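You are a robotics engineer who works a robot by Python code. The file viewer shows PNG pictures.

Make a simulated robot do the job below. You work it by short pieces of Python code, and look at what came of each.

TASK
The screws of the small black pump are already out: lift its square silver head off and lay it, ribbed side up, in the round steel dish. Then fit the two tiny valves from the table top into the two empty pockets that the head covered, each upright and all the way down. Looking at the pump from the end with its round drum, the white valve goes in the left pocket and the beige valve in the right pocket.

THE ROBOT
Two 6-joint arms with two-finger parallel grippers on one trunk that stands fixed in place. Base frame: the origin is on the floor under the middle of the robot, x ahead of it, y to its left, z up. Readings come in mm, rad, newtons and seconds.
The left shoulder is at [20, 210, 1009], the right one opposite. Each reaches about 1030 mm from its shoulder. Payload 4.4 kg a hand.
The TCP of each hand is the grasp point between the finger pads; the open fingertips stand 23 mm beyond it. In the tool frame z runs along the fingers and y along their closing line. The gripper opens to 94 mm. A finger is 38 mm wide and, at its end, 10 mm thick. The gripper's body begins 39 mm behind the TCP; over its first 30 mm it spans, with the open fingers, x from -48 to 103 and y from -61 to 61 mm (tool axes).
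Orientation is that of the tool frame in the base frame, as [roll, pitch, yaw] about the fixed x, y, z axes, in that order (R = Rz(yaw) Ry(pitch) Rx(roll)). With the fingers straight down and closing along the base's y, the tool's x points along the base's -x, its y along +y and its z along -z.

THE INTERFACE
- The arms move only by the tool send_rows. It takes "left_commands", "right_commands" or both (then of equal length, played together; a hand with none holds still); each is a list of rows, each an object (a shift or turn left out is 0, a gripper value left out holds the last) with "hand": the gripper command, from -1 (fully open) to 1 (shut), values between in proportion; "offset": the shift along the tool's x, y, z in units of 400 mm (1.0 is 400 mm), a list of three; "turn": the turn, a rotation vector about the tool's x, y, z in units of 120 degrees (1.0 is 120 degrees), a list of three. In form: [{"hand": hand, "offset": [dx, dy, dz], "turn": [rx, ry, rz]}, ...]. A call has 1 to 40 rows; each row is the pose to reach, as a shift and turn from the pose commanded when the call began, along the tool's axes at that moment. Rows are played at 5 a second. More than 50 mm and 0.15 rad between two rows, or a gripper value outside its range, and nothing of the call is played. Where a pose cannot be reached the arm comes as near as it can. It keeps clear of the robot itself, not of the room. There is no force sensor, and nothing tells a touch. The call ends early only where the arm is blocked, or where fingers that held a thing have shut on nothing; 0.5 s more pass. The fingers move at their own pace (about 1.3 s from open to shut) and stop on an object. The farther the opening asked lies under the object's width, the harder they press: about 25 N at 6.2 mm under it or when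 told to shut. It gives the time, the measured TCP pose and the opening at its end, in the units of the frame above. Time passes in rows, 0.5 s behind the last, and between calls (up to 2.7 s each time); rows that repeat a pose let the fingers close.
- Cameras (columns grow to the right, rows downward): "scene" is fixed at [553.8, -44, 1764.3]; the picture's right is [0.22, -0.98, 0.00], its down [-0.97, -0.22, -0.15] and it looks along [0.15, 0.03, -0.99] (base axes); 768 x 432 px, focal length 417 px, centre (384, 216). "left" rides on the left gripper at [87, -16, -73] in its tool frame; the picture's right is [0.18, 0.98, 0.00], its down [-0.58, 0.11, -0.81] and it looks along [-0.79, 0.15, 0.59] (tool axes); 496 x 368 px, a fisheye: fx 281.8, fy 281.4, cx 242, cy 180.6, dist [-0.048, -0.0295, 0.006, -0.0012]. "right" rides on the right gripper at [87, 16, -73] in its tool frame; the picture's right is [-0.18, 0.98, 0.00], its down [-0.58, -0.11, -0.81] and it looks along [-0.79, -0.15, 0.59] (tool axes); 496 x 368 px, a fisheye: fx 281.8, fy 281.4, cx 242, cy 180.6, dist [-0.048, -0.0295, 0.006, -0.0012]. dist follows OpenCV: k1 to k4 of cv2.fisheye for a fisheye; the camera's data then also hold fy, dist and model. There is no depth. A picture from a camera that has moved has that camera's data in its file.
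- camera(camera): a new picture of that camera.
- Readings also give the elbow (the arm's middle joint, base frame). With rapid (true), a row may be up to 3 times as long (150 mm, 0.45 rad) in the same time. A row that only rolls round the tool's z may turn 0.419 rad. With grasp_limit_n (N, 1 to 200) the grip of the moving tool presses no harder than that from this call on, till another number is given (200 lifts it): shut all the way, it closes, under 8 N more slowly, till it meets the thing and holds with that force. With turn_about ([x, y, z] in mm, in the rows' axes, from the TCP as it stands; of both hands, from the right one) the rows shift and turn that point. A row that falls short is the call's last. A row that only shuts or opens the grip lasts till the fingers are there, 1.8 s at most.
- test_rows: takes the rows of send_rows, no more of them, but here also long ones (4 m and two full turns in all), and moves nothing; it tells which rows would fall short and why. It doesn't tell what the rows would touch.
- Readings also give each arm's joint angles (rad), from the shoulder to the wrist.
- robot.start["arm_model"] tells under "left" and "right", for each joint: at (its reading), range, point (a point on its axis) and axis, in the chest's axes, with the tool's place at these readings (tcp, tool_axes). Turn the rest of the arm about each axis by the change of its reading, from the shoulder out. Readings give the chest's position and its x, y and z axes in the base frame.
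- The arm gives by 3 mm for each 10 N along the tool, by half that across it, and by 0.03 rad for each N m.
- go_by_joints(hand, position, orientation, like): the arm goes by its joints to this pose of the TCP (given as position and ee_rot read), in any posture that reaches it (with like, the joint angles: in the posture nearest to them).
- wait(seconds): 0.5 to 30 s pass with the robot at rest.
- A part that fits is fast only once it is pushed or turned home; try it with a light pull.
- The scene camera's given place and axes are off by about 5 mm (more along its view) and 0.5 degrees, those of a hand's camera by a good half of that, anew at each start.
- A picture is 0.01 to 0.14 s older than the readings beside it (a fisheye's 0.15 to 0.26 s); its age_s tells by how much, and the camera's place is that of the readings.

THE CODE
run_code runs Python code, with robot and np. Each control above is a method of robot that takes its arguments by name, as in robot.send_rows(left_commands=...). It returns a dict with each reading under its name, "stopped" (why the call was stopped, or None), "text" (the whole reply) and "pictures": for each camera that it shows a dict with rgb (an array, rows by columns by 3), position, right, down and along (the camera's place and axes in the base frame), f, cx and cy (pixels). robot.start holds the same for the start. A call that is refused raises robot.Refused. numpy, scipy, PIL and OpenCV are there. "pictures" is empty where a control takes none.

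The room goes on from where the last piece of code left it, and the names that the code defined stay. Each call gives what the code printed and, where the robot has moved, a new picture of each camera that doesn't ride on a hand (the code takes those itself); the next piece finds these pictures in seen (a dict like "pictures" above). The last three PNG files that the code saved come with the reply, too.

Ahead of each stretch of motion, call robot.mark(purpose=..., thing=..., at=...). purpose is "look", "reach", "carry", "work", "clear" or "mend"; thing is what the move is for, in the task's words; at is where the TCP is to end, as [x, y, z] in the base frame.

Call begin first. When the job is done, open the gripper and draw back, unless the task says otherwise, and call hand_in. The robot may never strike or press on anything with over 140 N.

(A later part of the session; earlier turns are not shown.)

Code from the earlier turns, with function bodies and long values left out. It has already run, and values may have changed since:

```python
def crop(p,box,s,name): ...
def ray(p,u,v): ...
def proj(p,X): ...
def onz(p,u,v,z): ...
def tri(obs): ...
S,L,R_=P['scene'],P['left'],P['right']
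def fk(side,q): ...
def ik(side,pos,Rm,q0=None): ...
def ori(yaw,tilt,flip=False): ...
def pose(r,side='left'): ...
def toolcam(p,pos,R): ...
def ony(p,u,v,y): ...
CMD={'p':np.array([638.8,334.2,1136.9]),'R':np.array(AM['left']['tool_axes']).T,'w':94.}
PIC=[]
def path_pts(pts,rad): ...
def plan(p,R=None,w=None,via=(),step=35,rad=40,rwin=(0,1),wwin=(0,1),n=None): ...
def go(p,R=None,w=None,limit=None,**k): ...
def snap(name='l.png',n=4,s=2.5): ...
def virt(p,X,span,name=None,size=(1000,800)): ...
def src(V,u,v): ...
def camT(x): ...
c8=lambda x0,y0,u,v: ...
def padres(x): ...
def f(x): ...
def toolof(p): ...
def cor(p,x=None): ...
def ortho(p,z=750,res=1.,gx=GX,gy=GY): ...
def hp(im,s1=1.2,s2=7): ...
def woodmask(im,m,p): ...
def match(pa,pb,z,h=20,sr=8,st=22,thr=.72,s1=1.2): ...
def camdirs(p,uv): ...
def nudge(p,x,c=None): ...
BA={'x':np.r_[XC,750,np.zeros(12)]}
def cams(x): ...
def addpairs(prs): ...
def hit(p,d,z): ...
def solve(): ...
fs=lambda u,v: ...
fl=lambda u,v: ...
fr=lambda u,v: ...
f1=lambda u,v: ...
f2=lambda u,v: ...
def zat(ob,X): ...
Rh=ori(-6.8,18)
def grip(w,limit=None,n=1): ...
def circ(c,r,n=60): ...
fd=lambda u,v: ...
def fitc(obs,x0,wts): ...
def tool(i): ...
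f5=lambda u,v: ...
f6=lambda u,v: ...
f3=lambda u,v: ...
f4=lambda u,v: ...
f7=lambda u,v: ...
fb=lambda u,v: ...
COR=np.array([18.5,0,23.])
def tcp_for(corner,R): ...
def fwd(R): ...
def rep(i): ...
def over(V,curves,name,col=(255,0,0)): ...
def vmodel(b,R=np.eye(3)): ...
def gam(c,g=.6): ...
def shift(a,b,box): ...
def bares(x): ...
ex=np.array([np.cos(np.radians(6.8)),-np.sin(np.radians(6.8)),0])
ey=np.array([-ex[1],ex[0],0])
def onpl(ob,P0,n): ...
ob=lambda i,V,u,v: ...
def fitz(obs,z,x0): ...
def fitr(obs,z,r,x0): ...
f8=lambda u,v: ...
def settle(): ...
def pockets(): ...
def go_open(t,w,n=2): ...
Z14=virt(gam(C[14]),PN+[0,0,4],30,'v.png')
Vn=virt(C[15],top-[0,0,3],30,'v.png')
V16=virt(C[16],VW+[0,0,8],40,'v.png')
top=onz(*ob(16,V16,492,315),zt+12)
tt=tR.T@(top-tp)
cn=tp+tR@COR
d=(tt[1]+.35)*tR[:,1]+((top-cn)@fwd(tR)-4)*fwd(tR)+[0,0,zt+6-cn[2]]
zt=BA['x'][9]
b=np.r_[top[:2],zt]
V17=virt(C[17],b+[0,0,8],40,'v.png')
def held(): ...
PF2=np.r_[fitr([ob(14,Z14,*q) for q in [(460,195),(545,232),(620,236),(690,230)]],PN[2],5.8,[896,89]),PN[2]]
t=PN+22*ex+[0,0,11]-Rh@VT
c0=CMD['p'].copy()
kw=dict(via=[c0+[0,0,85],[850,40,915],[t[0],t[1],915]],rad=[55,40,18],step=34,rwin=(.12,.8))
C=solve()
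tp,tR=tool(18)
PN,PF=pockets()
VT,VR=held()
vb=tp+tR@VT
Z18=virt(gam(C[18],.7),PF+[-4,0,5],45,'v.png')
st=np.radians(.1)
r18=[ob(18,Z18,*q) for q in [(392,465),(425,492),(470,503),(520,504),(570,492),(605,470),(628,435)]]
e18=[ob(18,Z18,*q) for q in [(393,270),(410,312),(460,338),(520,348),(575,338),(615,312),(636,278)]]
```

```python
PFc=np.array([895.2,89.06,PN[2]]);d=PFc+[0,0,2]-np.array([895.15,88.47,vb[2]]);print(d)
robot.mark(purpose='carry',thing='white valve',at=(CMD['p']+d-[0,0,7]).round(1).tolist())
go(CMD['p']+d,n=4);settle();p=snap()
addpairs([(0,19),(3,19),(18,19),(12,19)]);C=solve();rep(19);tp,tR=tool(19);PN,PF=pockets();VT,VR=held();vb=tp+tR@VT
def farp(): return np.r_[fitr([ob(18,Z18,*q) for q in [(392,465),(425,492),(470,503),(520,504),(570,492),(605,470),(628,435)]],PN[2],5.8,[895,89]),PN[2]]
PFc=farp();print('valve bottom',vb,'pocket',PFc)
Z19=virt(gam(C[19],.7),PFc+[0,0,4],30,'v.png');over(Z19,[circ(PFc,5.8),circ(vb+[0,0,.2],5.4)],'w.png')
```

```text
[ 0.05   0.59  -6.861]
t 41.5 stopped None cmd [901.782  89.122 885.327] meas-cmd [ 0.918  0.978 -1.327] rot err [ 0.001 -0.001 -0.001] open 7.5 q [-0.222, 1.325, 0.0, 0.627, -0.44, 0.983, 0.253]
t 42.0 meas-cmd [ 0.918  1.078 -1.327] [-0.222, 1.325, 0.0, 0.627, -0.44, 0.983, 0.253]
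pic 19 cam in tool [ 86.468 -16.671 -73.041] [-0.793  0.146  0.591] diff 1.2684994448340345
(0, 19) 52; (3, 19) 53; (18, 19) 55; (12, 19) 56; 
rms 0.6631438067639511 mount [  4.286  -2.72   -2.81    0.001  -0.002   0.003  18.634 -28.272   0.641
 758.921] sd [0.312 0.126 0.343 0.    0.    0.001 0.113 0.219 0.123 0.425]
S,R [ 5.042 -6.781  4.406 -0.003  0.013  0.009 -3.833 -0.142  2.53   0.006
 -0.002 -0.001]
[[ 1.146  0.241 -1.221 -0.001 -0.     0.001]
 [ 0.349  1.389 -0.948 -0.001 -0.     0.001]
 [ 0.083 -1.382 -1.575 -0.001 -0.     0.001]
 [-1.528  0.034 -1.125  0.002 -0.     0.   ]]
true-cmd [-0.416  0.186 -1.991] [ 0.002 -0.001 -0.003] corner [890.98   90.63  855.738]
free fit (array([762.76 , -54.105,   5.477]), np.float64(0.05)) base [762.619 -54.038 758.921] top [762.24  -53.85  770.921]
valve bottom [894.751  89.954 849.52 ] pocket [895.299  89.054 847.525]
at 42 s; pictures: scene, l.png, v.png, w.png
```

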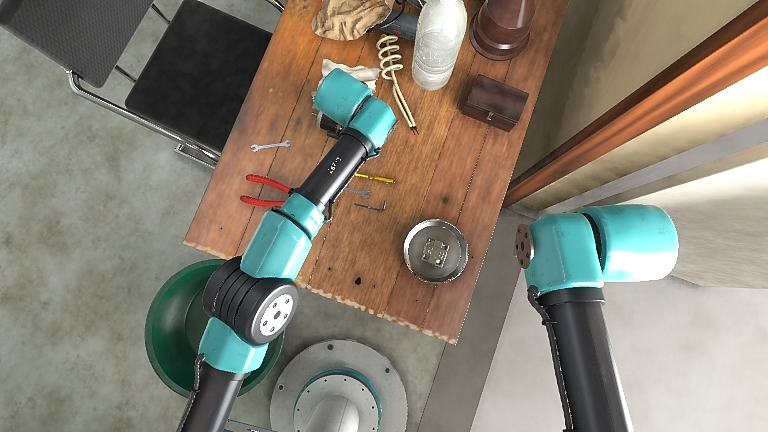

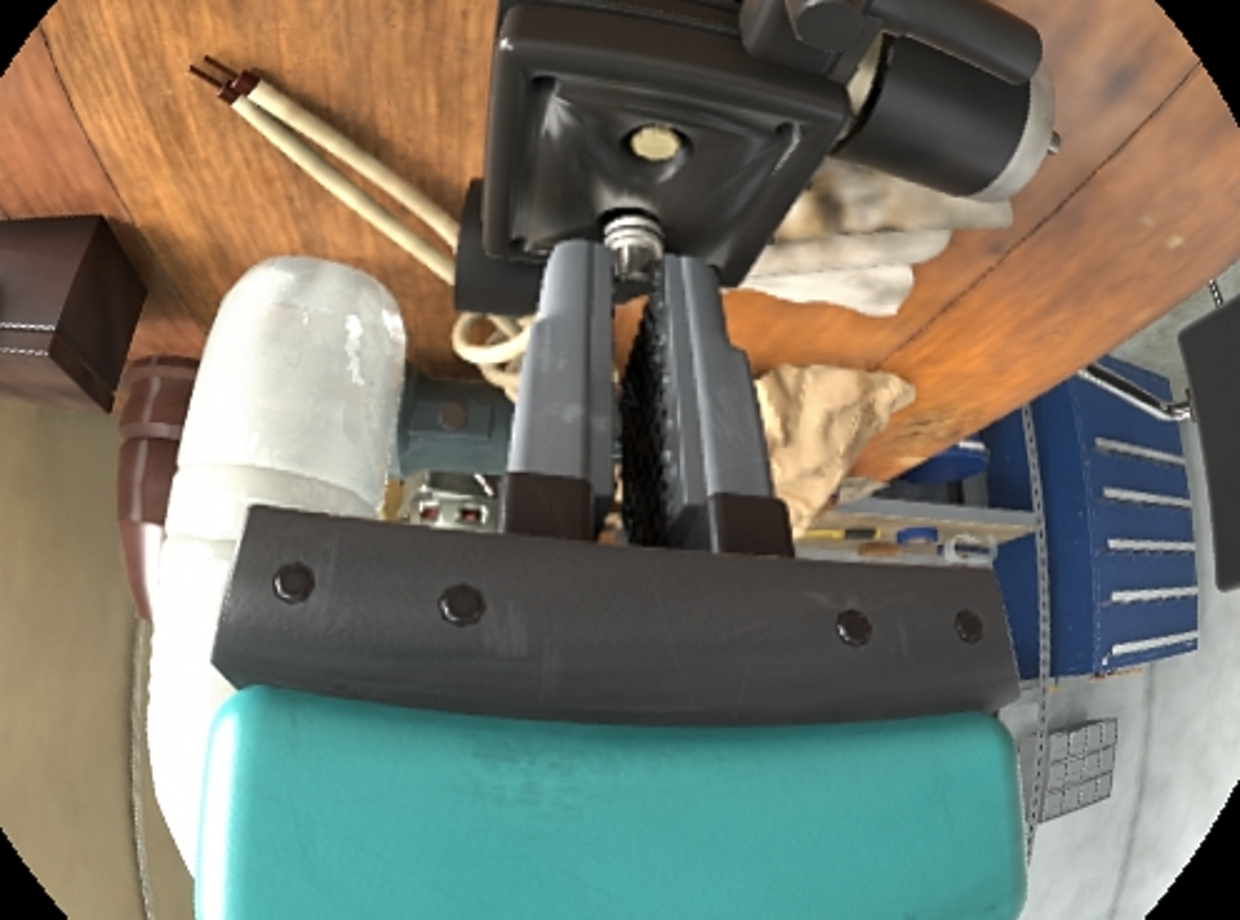

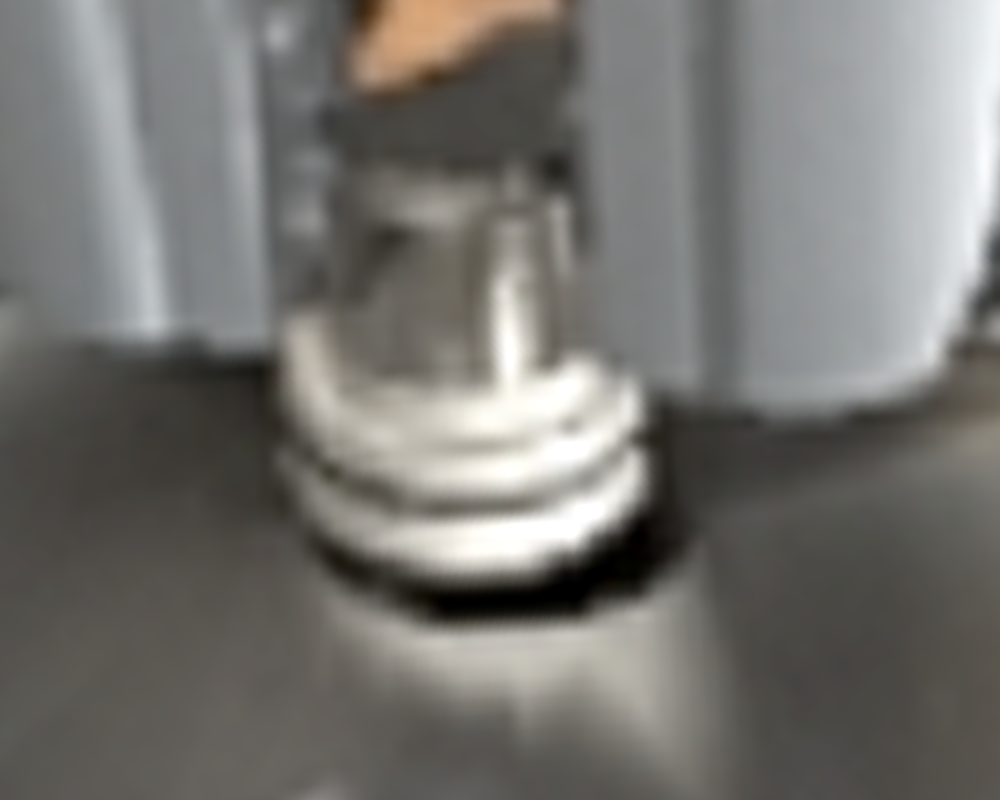

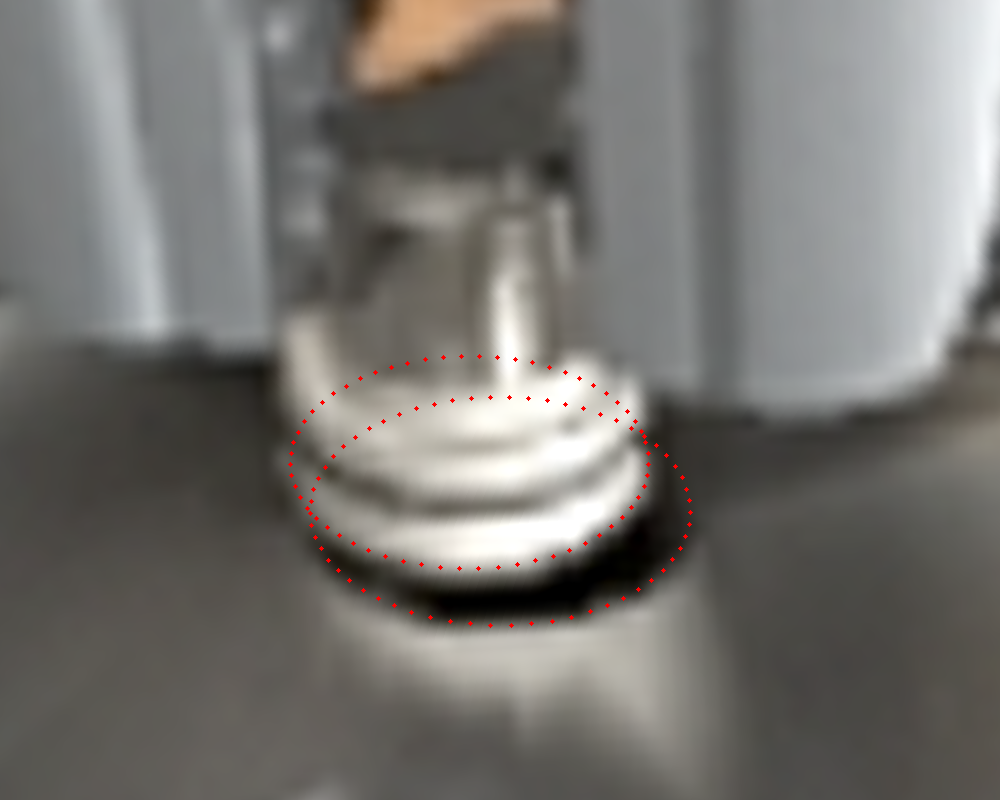

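```python
c0=CMD['p'].copy();dl=.7*ex-.85*ey;t=c0+dl+[0,0,-6.8]
robot.mark(purpose='work',thing='white valve',at=t.round(1).tolist())
go(t,via=[c0+dl+[0,0,-1.2]],rad=.5,n=8);settle();p=snap()
addpairs([(0,20),(3,20),(18,20),(19,20)]);C=solve();rep(20);tp,tR=tool(20);PN,PF=pockets();VT,VR=held();vb=tp+tR@VT;PFc=farp();print('valve bottom',vb,'pocket',PFc)
Z20=virt(gam(C[20],.7),PFc+[0,0,4],30,'v.png');over(Z20,[circ(PFc,5.8)]+vmodel(vb,tR@VR)[2:],'w.png')
```

```text
t 43.9 stopped None cmd [902.377  88.195 878.527] meas-cmd [ 0.423  0.705 -2.427] rot err [ 0.003 -0.001 -0.001] open 7.5 q [-0.222, 1.339, 0.0, 0.613, -0.44, 0.983, 0.253]
t 44.4 meas-cmd [ 0.423  0.605 -2.227] [-0.222, 1.339, 0.0, 0.613, -0.44, 0.983, 0.253]
pic 20 cam in tool [ 86.895 -16.674 -74.652] [-0.793  0.147  0.591] diff 4.979825926250585
(0, 20) 52; (3, 20) 54; (18, 20) 51; (19, 20) 53; 
rms 0.66649807389093 mount [  4.292  -2.736  -2.83    0.001  -0.002   0.003  18.636 -28.283   0.647
 759.014] sd [0.312 0.125 0.343 0.    0.    0.001 0.113 0.219 0.123 0.42 ]
S,R [ 5.143 -6.825  4.349 -0.003  0.013  0.009 -3.787 -0.095  2.538  0.006
 -0.002 -0.001]
[[ 0.345  1.414 -0.877 -0.001 -0.     0.001]
 [ 0.051 -1.361 -1.523 -0.001 -0.     0.001]
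 [-1.547  0.048 -1.069  0.002 -0.     0.   ]
 [ 0.303 -0.525 -1.173 -0.001  0.     0.   ]]
true-cmd [ 0.055 -0.649 -1.442] [ 0.002 -0.001 -0.003] corner [892.047  88.87  849.487]
free fit (array([762.726, -54.066,   5.476]), np.float64(0.05)) base [762.585 -53.999 759.014] top [762.203 -53.81  771.014]
valve bottom [895.784  88.193 843.291] pocket [895.23   89.074 847.604]
at 44 s; pictures: scene, l.png, v.png, w.png
```

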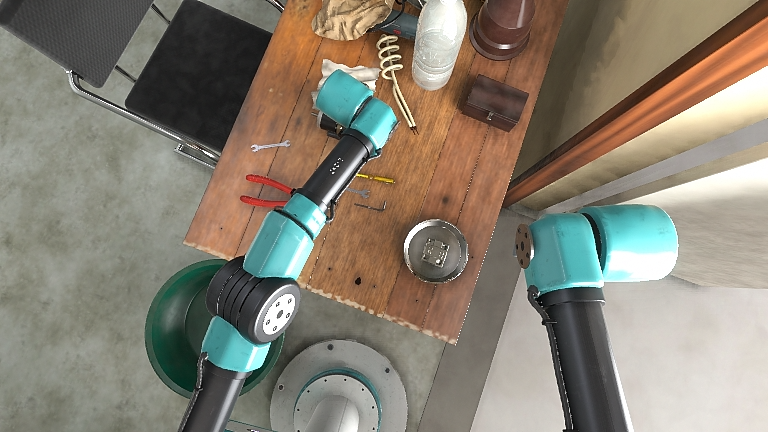

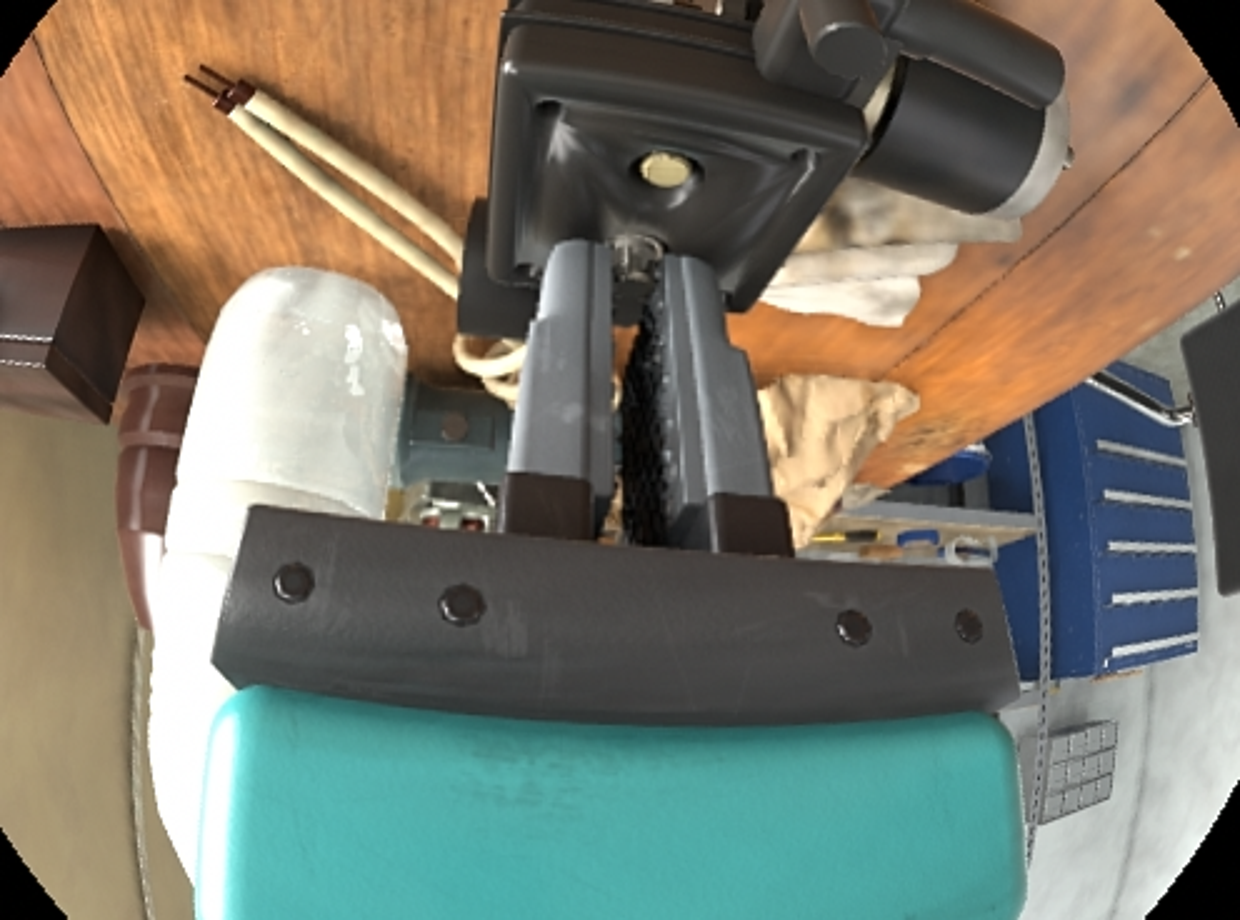

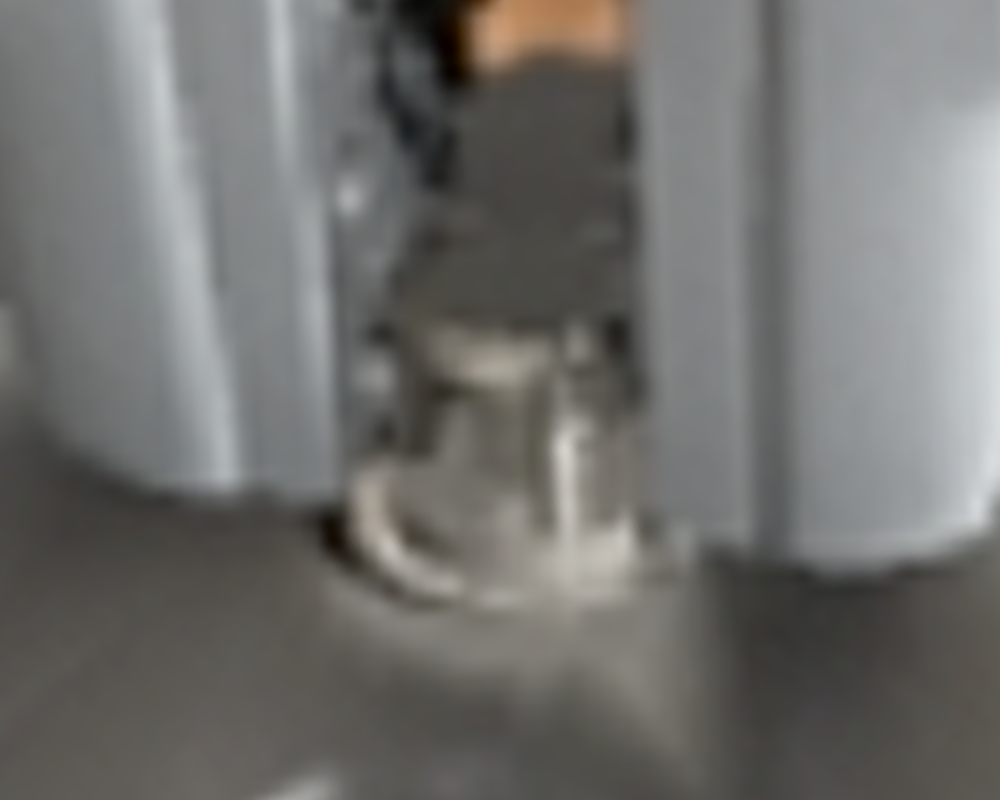

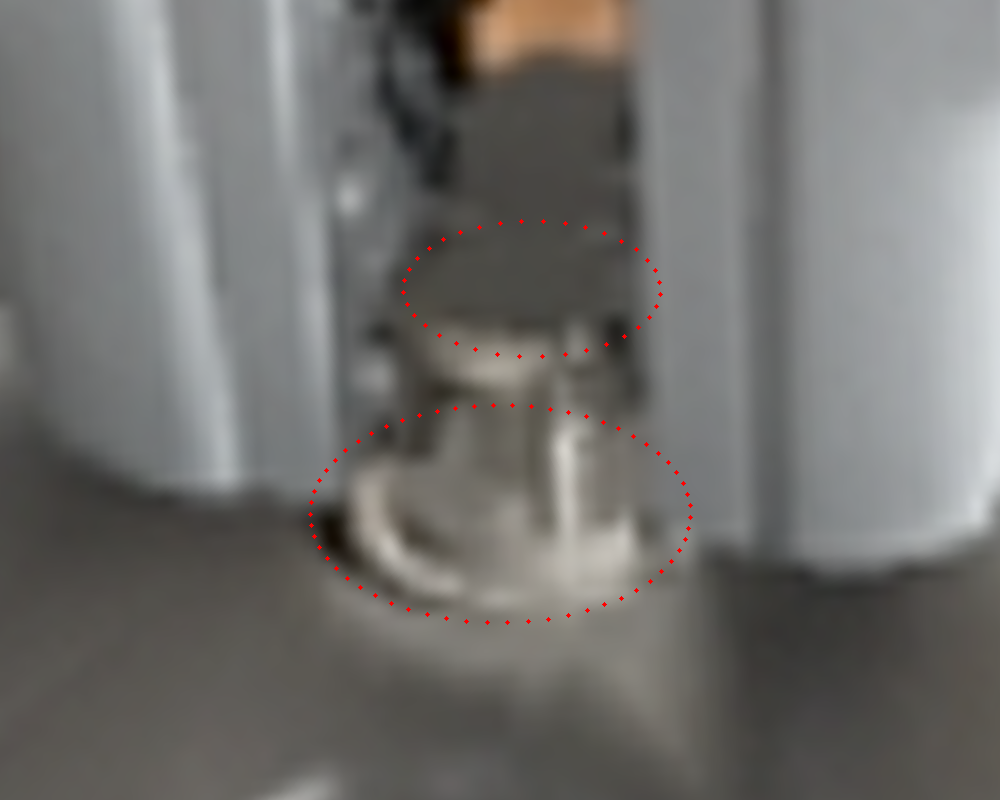

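```python
robot.mark(purpose='clear',thing='white valve',at=CMD['p'].round(1).tolist())
grip(18);settle();p=snap()
addpairs([(0,21),(3,21),(20,21),(19,21)]);C=solve();rep(21);PN,PF=pockets();PFc=farp()
Z21=virt(gam(C[21],.7),(PFc+PN)/2,36,'v.png');over(Z21,[circ(PFc,5.8),circ(PN,5.8),circ(PFc-[0,0,1],3.8),circ(PN-[0,0,1],3.8)],'w.png')
```

```text
t 45.0 None meas-cmd [ 0.423  0.605 -2.227] rot err [ 0.003 -0.001 -0.001] open 17.5
t 45.5 meas-cmd [ 0.423  0.605 -2.227] [-0.222, 1.339, 0.0, 0.613, -0.44, 0.983, 0.253]
pic 21 cam in tool [ 86.864 -16.674 -74.747] [-0.793  0.147  0.591] diff 3.19083282199626
(0, 21) 50; (3, 21) 53; (20, 21) 53; (19, 21) 54; 
rms 0.6668159049756953 mount [  4.298  -2.749  -2.849   0.001  -0.002   0.003  18.637 -28.292   0.652
 759.102] sd [0.312 0.125 0.343 0.    0.    0.001 0.113 0.219 0.123 0.415]
S,R [ 5.214 -6.863  4.286 -0.003  0.013  0.009 -3.756 -0.045  2.542  0.006
 -0.002 -0.   ]
[[ 0.029 -1.347 -1.471 -0.001 -0.     0.001]
 [-1.562  0.056 -1.014  0.002 -0.     0.   ]
 [ 0.292 -0.522 -1.12  -0.001  0.     0.   ]
 [ 0.259 -0.445 -1.164 -0.001  0.     0.   ]]
true-cmd [ 0.011 -0.569 -1.333] [ 0.002 -0.001 -0.003] corner [892.003  88.95  849.596]
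at 46 s; pictures: scene, l.png, v.png, w.png
```

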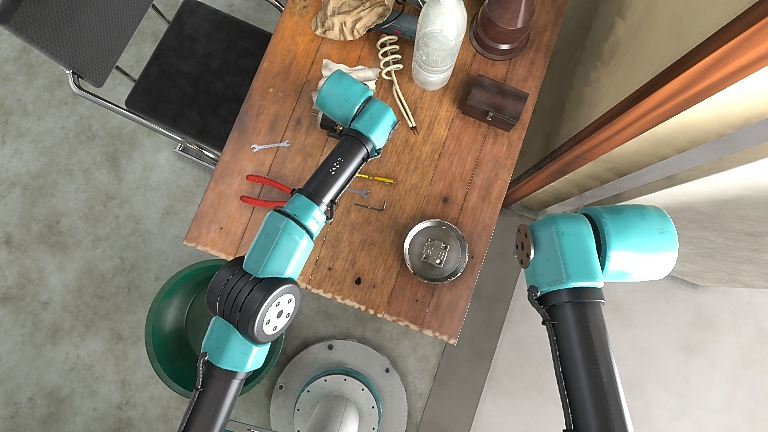

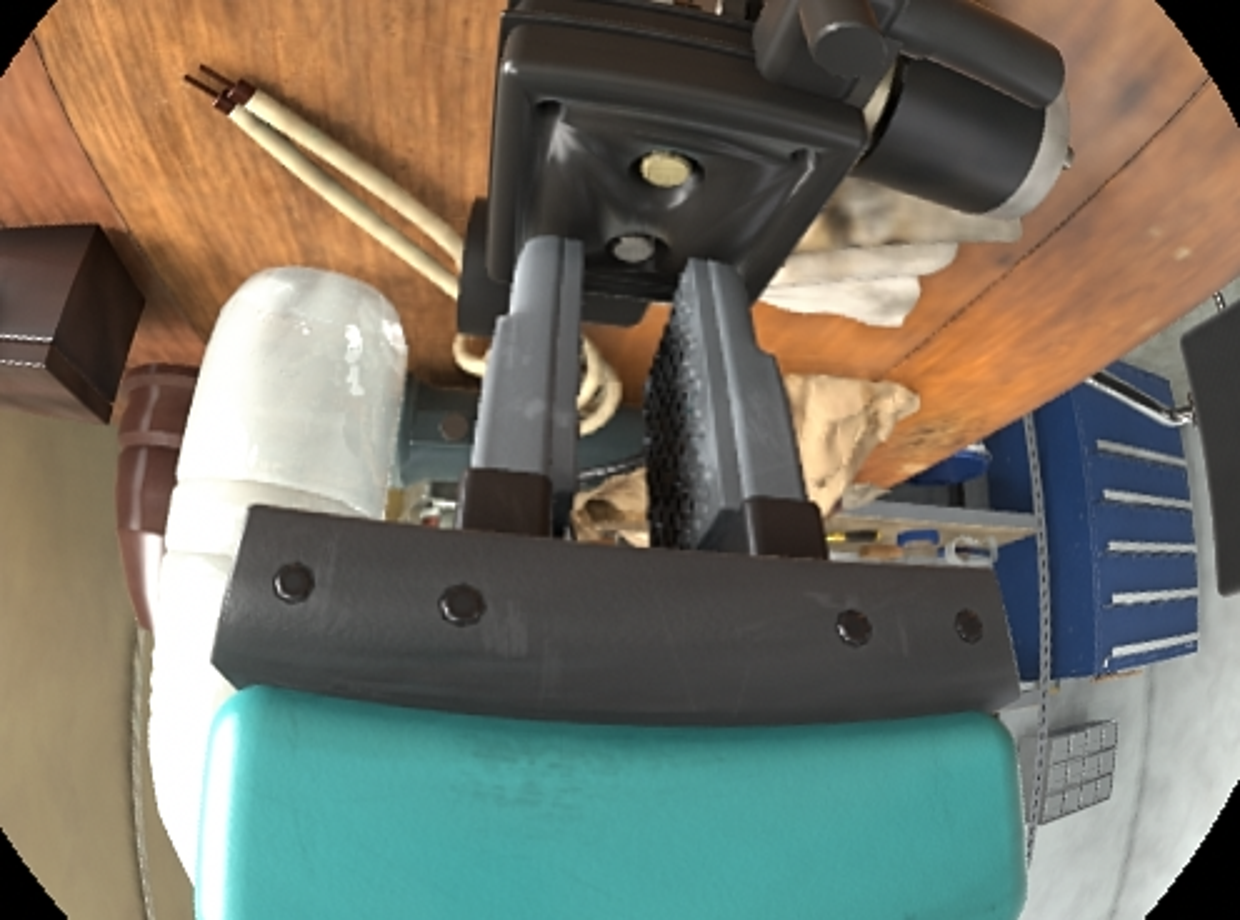

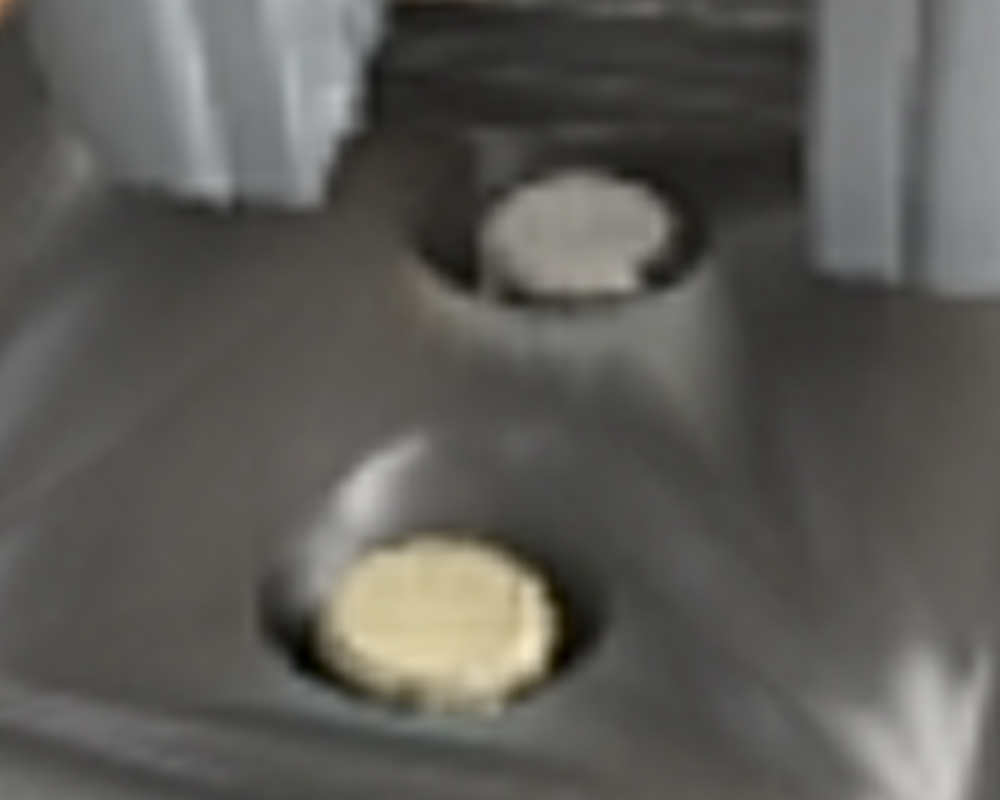

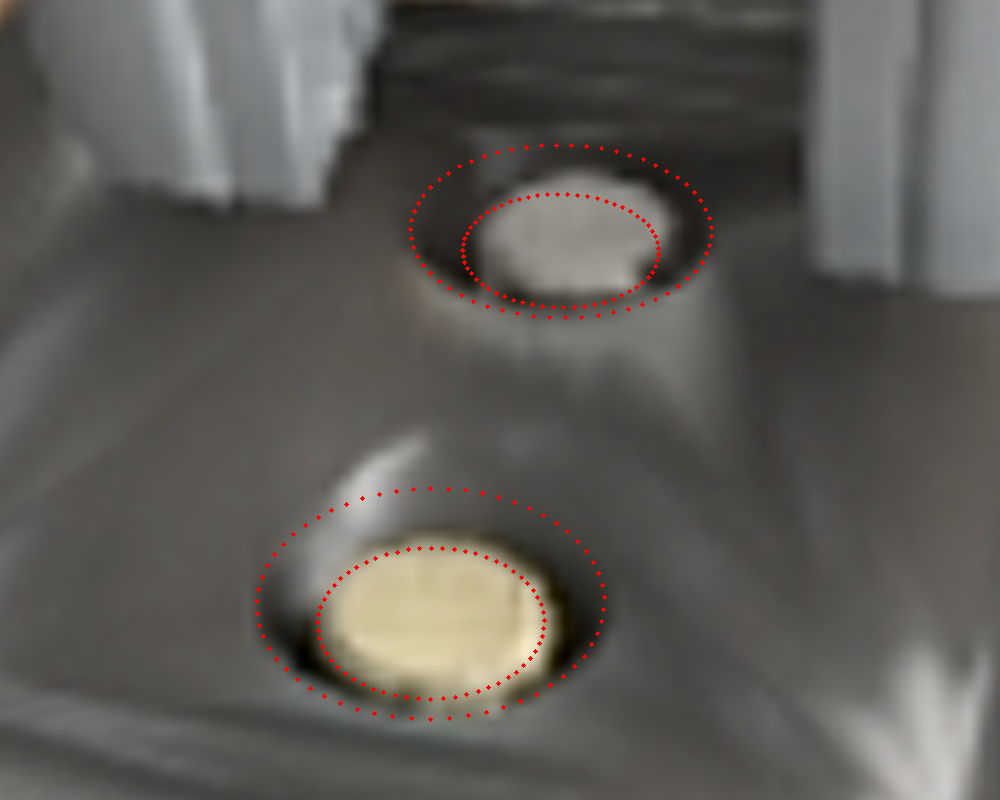

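```python
robot.mark(purpose='clear',thing='small black pump',at=[740,240,1030])
go(CMD['p']+[-2,0,42],w=50,step=16,wwin=(.15,1));p=snap()
addpairs([(0,22),(4,22),(18,22),(21,22)]);C=solve();rep(22);PN,PF=pockets();PFc=farp()
Z22=virt(gam(C[22],.7),(PFc+PN)/2,36,'v.png');over(Z22,[circ(PFc,5.8),circ(PN,5.8),circ(PFc-[0,0,1],3.8),circ(PN-[0,0,1],3.8)],'w.png')
```

```text
t 46.6 stopped None cmd [900.377  88.195 920.527] meas-cmd [-1.977  2.105 -0.027] rot err [ 0.003 -0.002 -0.003] open 49.6 q [-0.237, 1.285, 0.0, 0.625, -0.431, 1.026, 0.248]
pic 22 cam in tool [ 85.42  -17.223 -71.653] [-0.793  0.147  0.592] diff 1.2807368367227676
(0, 22) 56; (4, 22) 58; (18, 22) 51; (21, 22) 45; 
rms 0.6745533569292097 mount [  4.311  -2.763  -2.866   0.001  -0.002   0.003  18.64  -28.301   0.658
 759.32 ] sd [0.312 0.124 0.343 0.    0.    0.001 0.113 0.219 0.123 0.412]
S,R [ 5.342 -6.87   4.624 -0.003  0.013  0.009 -3.743 -0.046  2.799  0.006
 -0.002 -0.   ]
[[-1.548  0.091 -0.794  0.002 -0.     0.   ]
 [ 0.304 -0.491 -0.902 -0.001  0.001  0.   ]
 [ 0.271 -0.422 -0.95  -0.001  0.     0.   ]
 [-0.258 -0.773 -4.896  0.001 -0.001  0.001]]
true-cmd [-0.712 -0.131 -5.492] [ 0.002 -0.002 -0.004] corner [889.305  89.407 887.428]
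at 47 s; pictures: scene, l.png, v.png, w.png
```

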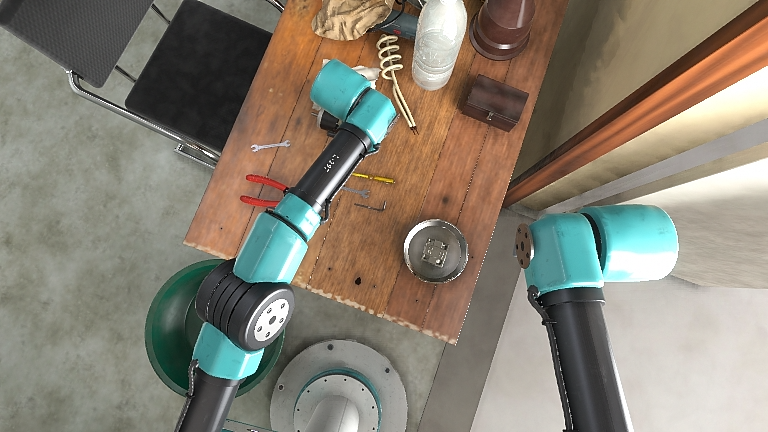

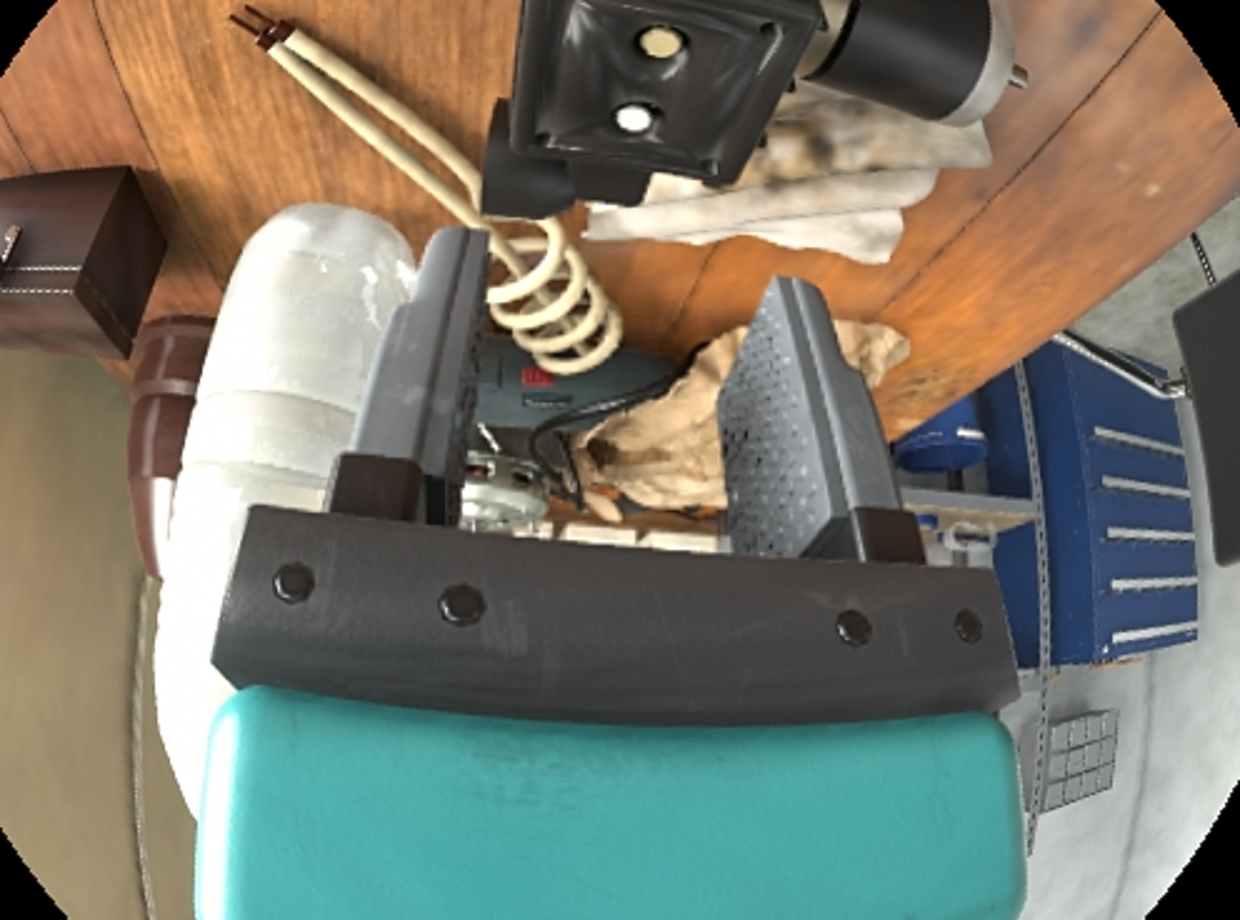

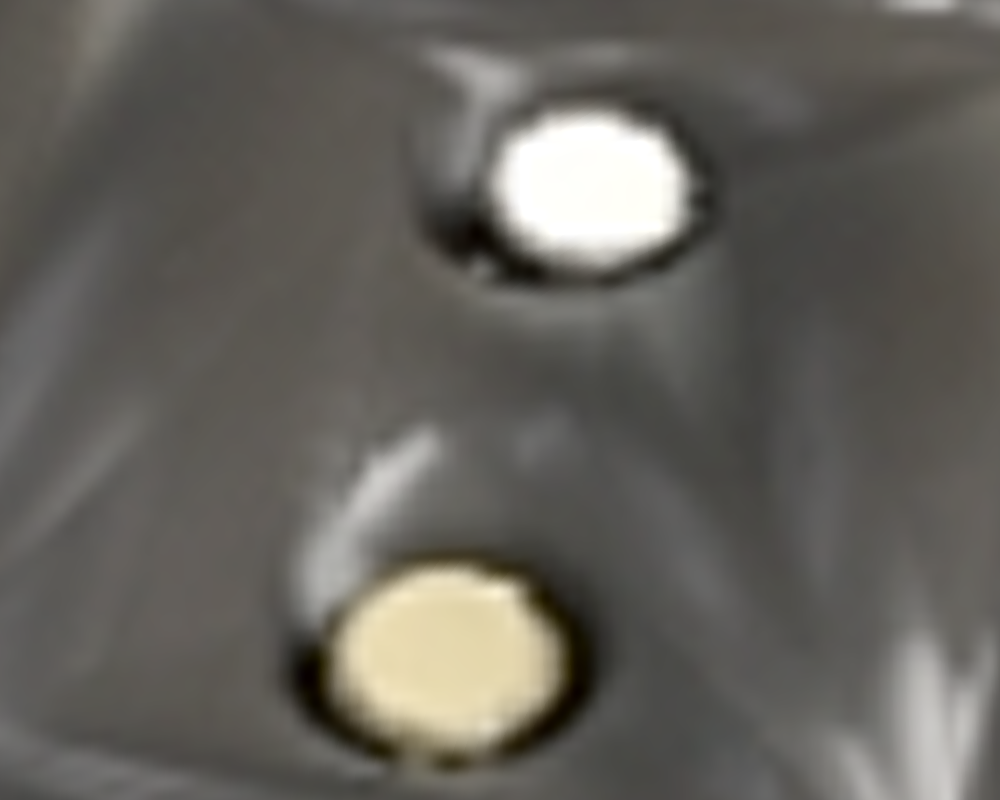

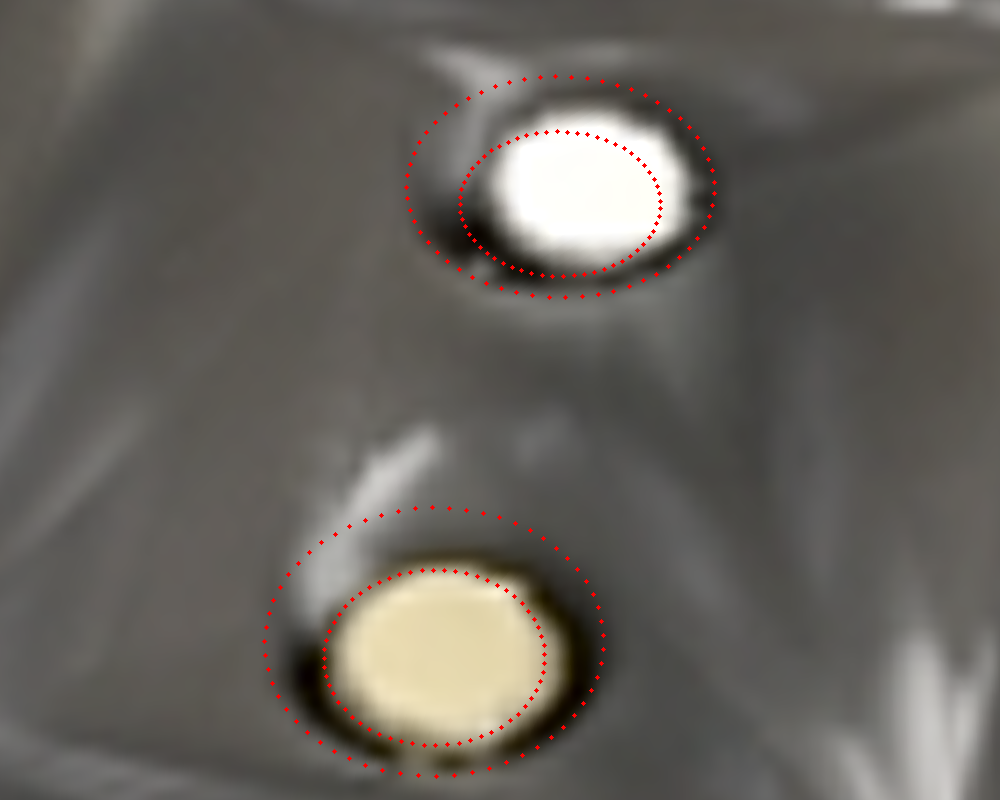

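```python
print('plate',PN,PFc)
print('white',tri([ob(21,Z21,577,232),ob(22,Z22,590,185)]))
print('beige',tri([ob(21,Z21,438,618),ob(22,Z22,447,654)]),tri([ob(14,Z14,504,537),ob(21,Z21,438,618),ob(22,Z22,447,654)]))
```

```text
plate [873.231  91.865 847.906] [895.17   89.124 847.906]
white (array([895.641,  88.257, 847.44 ]), [[-0.5, -0.0], [0.4, 0.0]])
beige (array([873.16 ,  91.496, 847.128]), [[-0.2, 0.0], [0.2, -0.0]]) (array([873.538,  91.611, 846.7  ]), [[-0.3, 0.0], [-0.0, -0.1], [0.3, 0.1]])
at 47 s; pictures: none, as the robot has not moved
```

```python
robot.mark(purpose='clear',thing='small black pump',at=[740,240,1030])
go([740,240,1030],w=94,step=42,wwin=(0,.6))
Sn=dict(C['S']);Sn['rgb']=np.mean([robot.camera(camera='scene')['pictures']['scene']['rgb'] for _ in range(4)],0).astype(np.uint8)
a=np.hstack([S['rgb'][0:310,220:550],Sn['rgb'][0:310,220:550]]);crop(a,(0,0,660,310),2.6,'a.png')
crop(Sn,(395,210,477,292),9,'d.png');crop(Sn,(305,90,385,155),10,'s.png')
```

```text
t 48.8 stopped None cmd [ 740.  240. 1030.] meas-cmd [-2.   0.6 -2.4] rot err [-0.001 -0.001 -0.005] open 94.0 q [-0.136, 0.656, 0.0, 1.543, -0.52, 0.726, 0.314]
at 49 s; pictures: scene, a.png, d.png, s.png
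```

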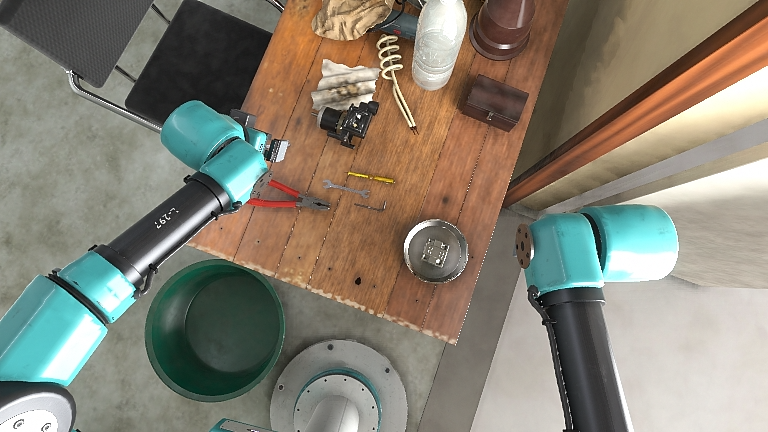

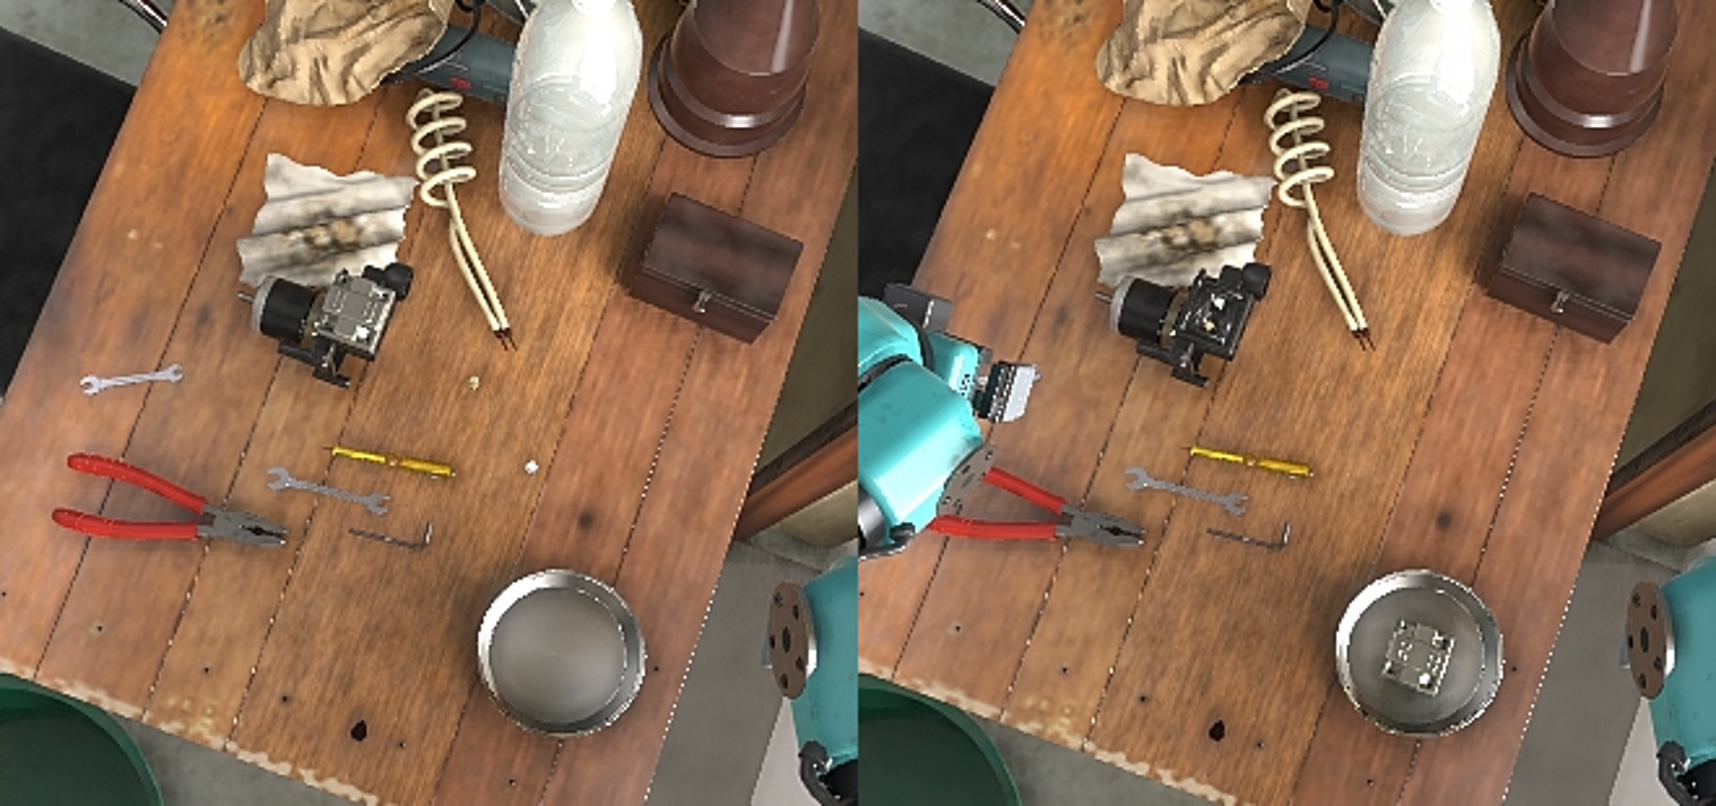

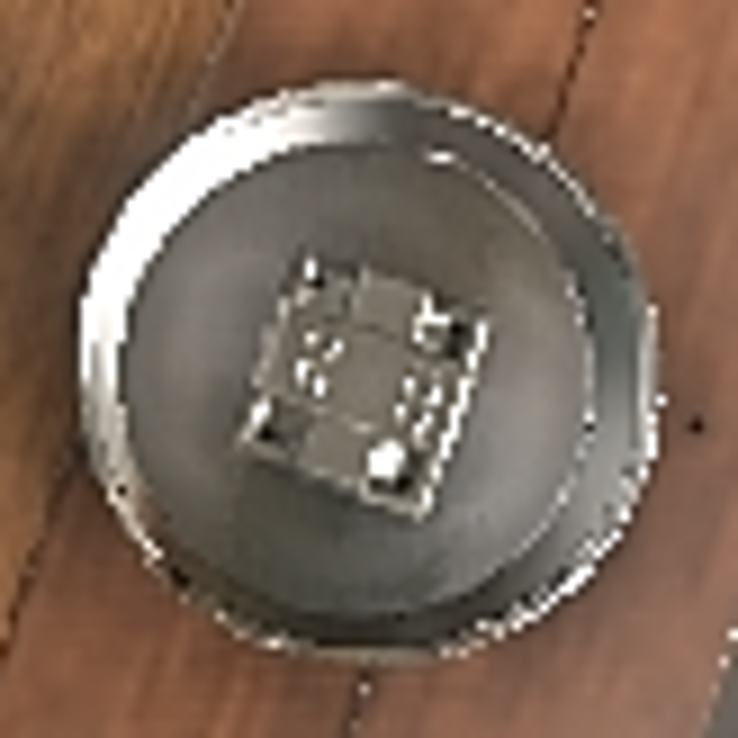

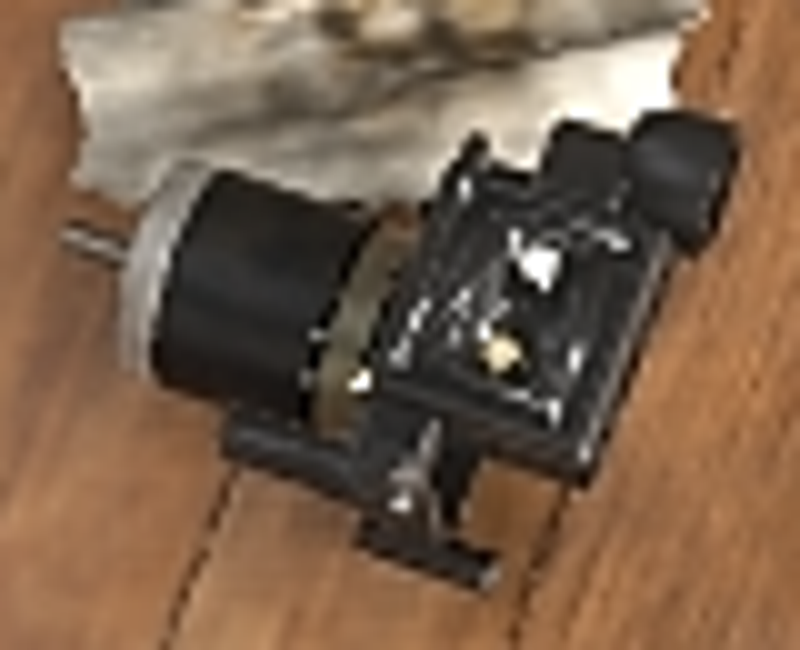

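Request:
hand_in()

```text
Handed in.
```

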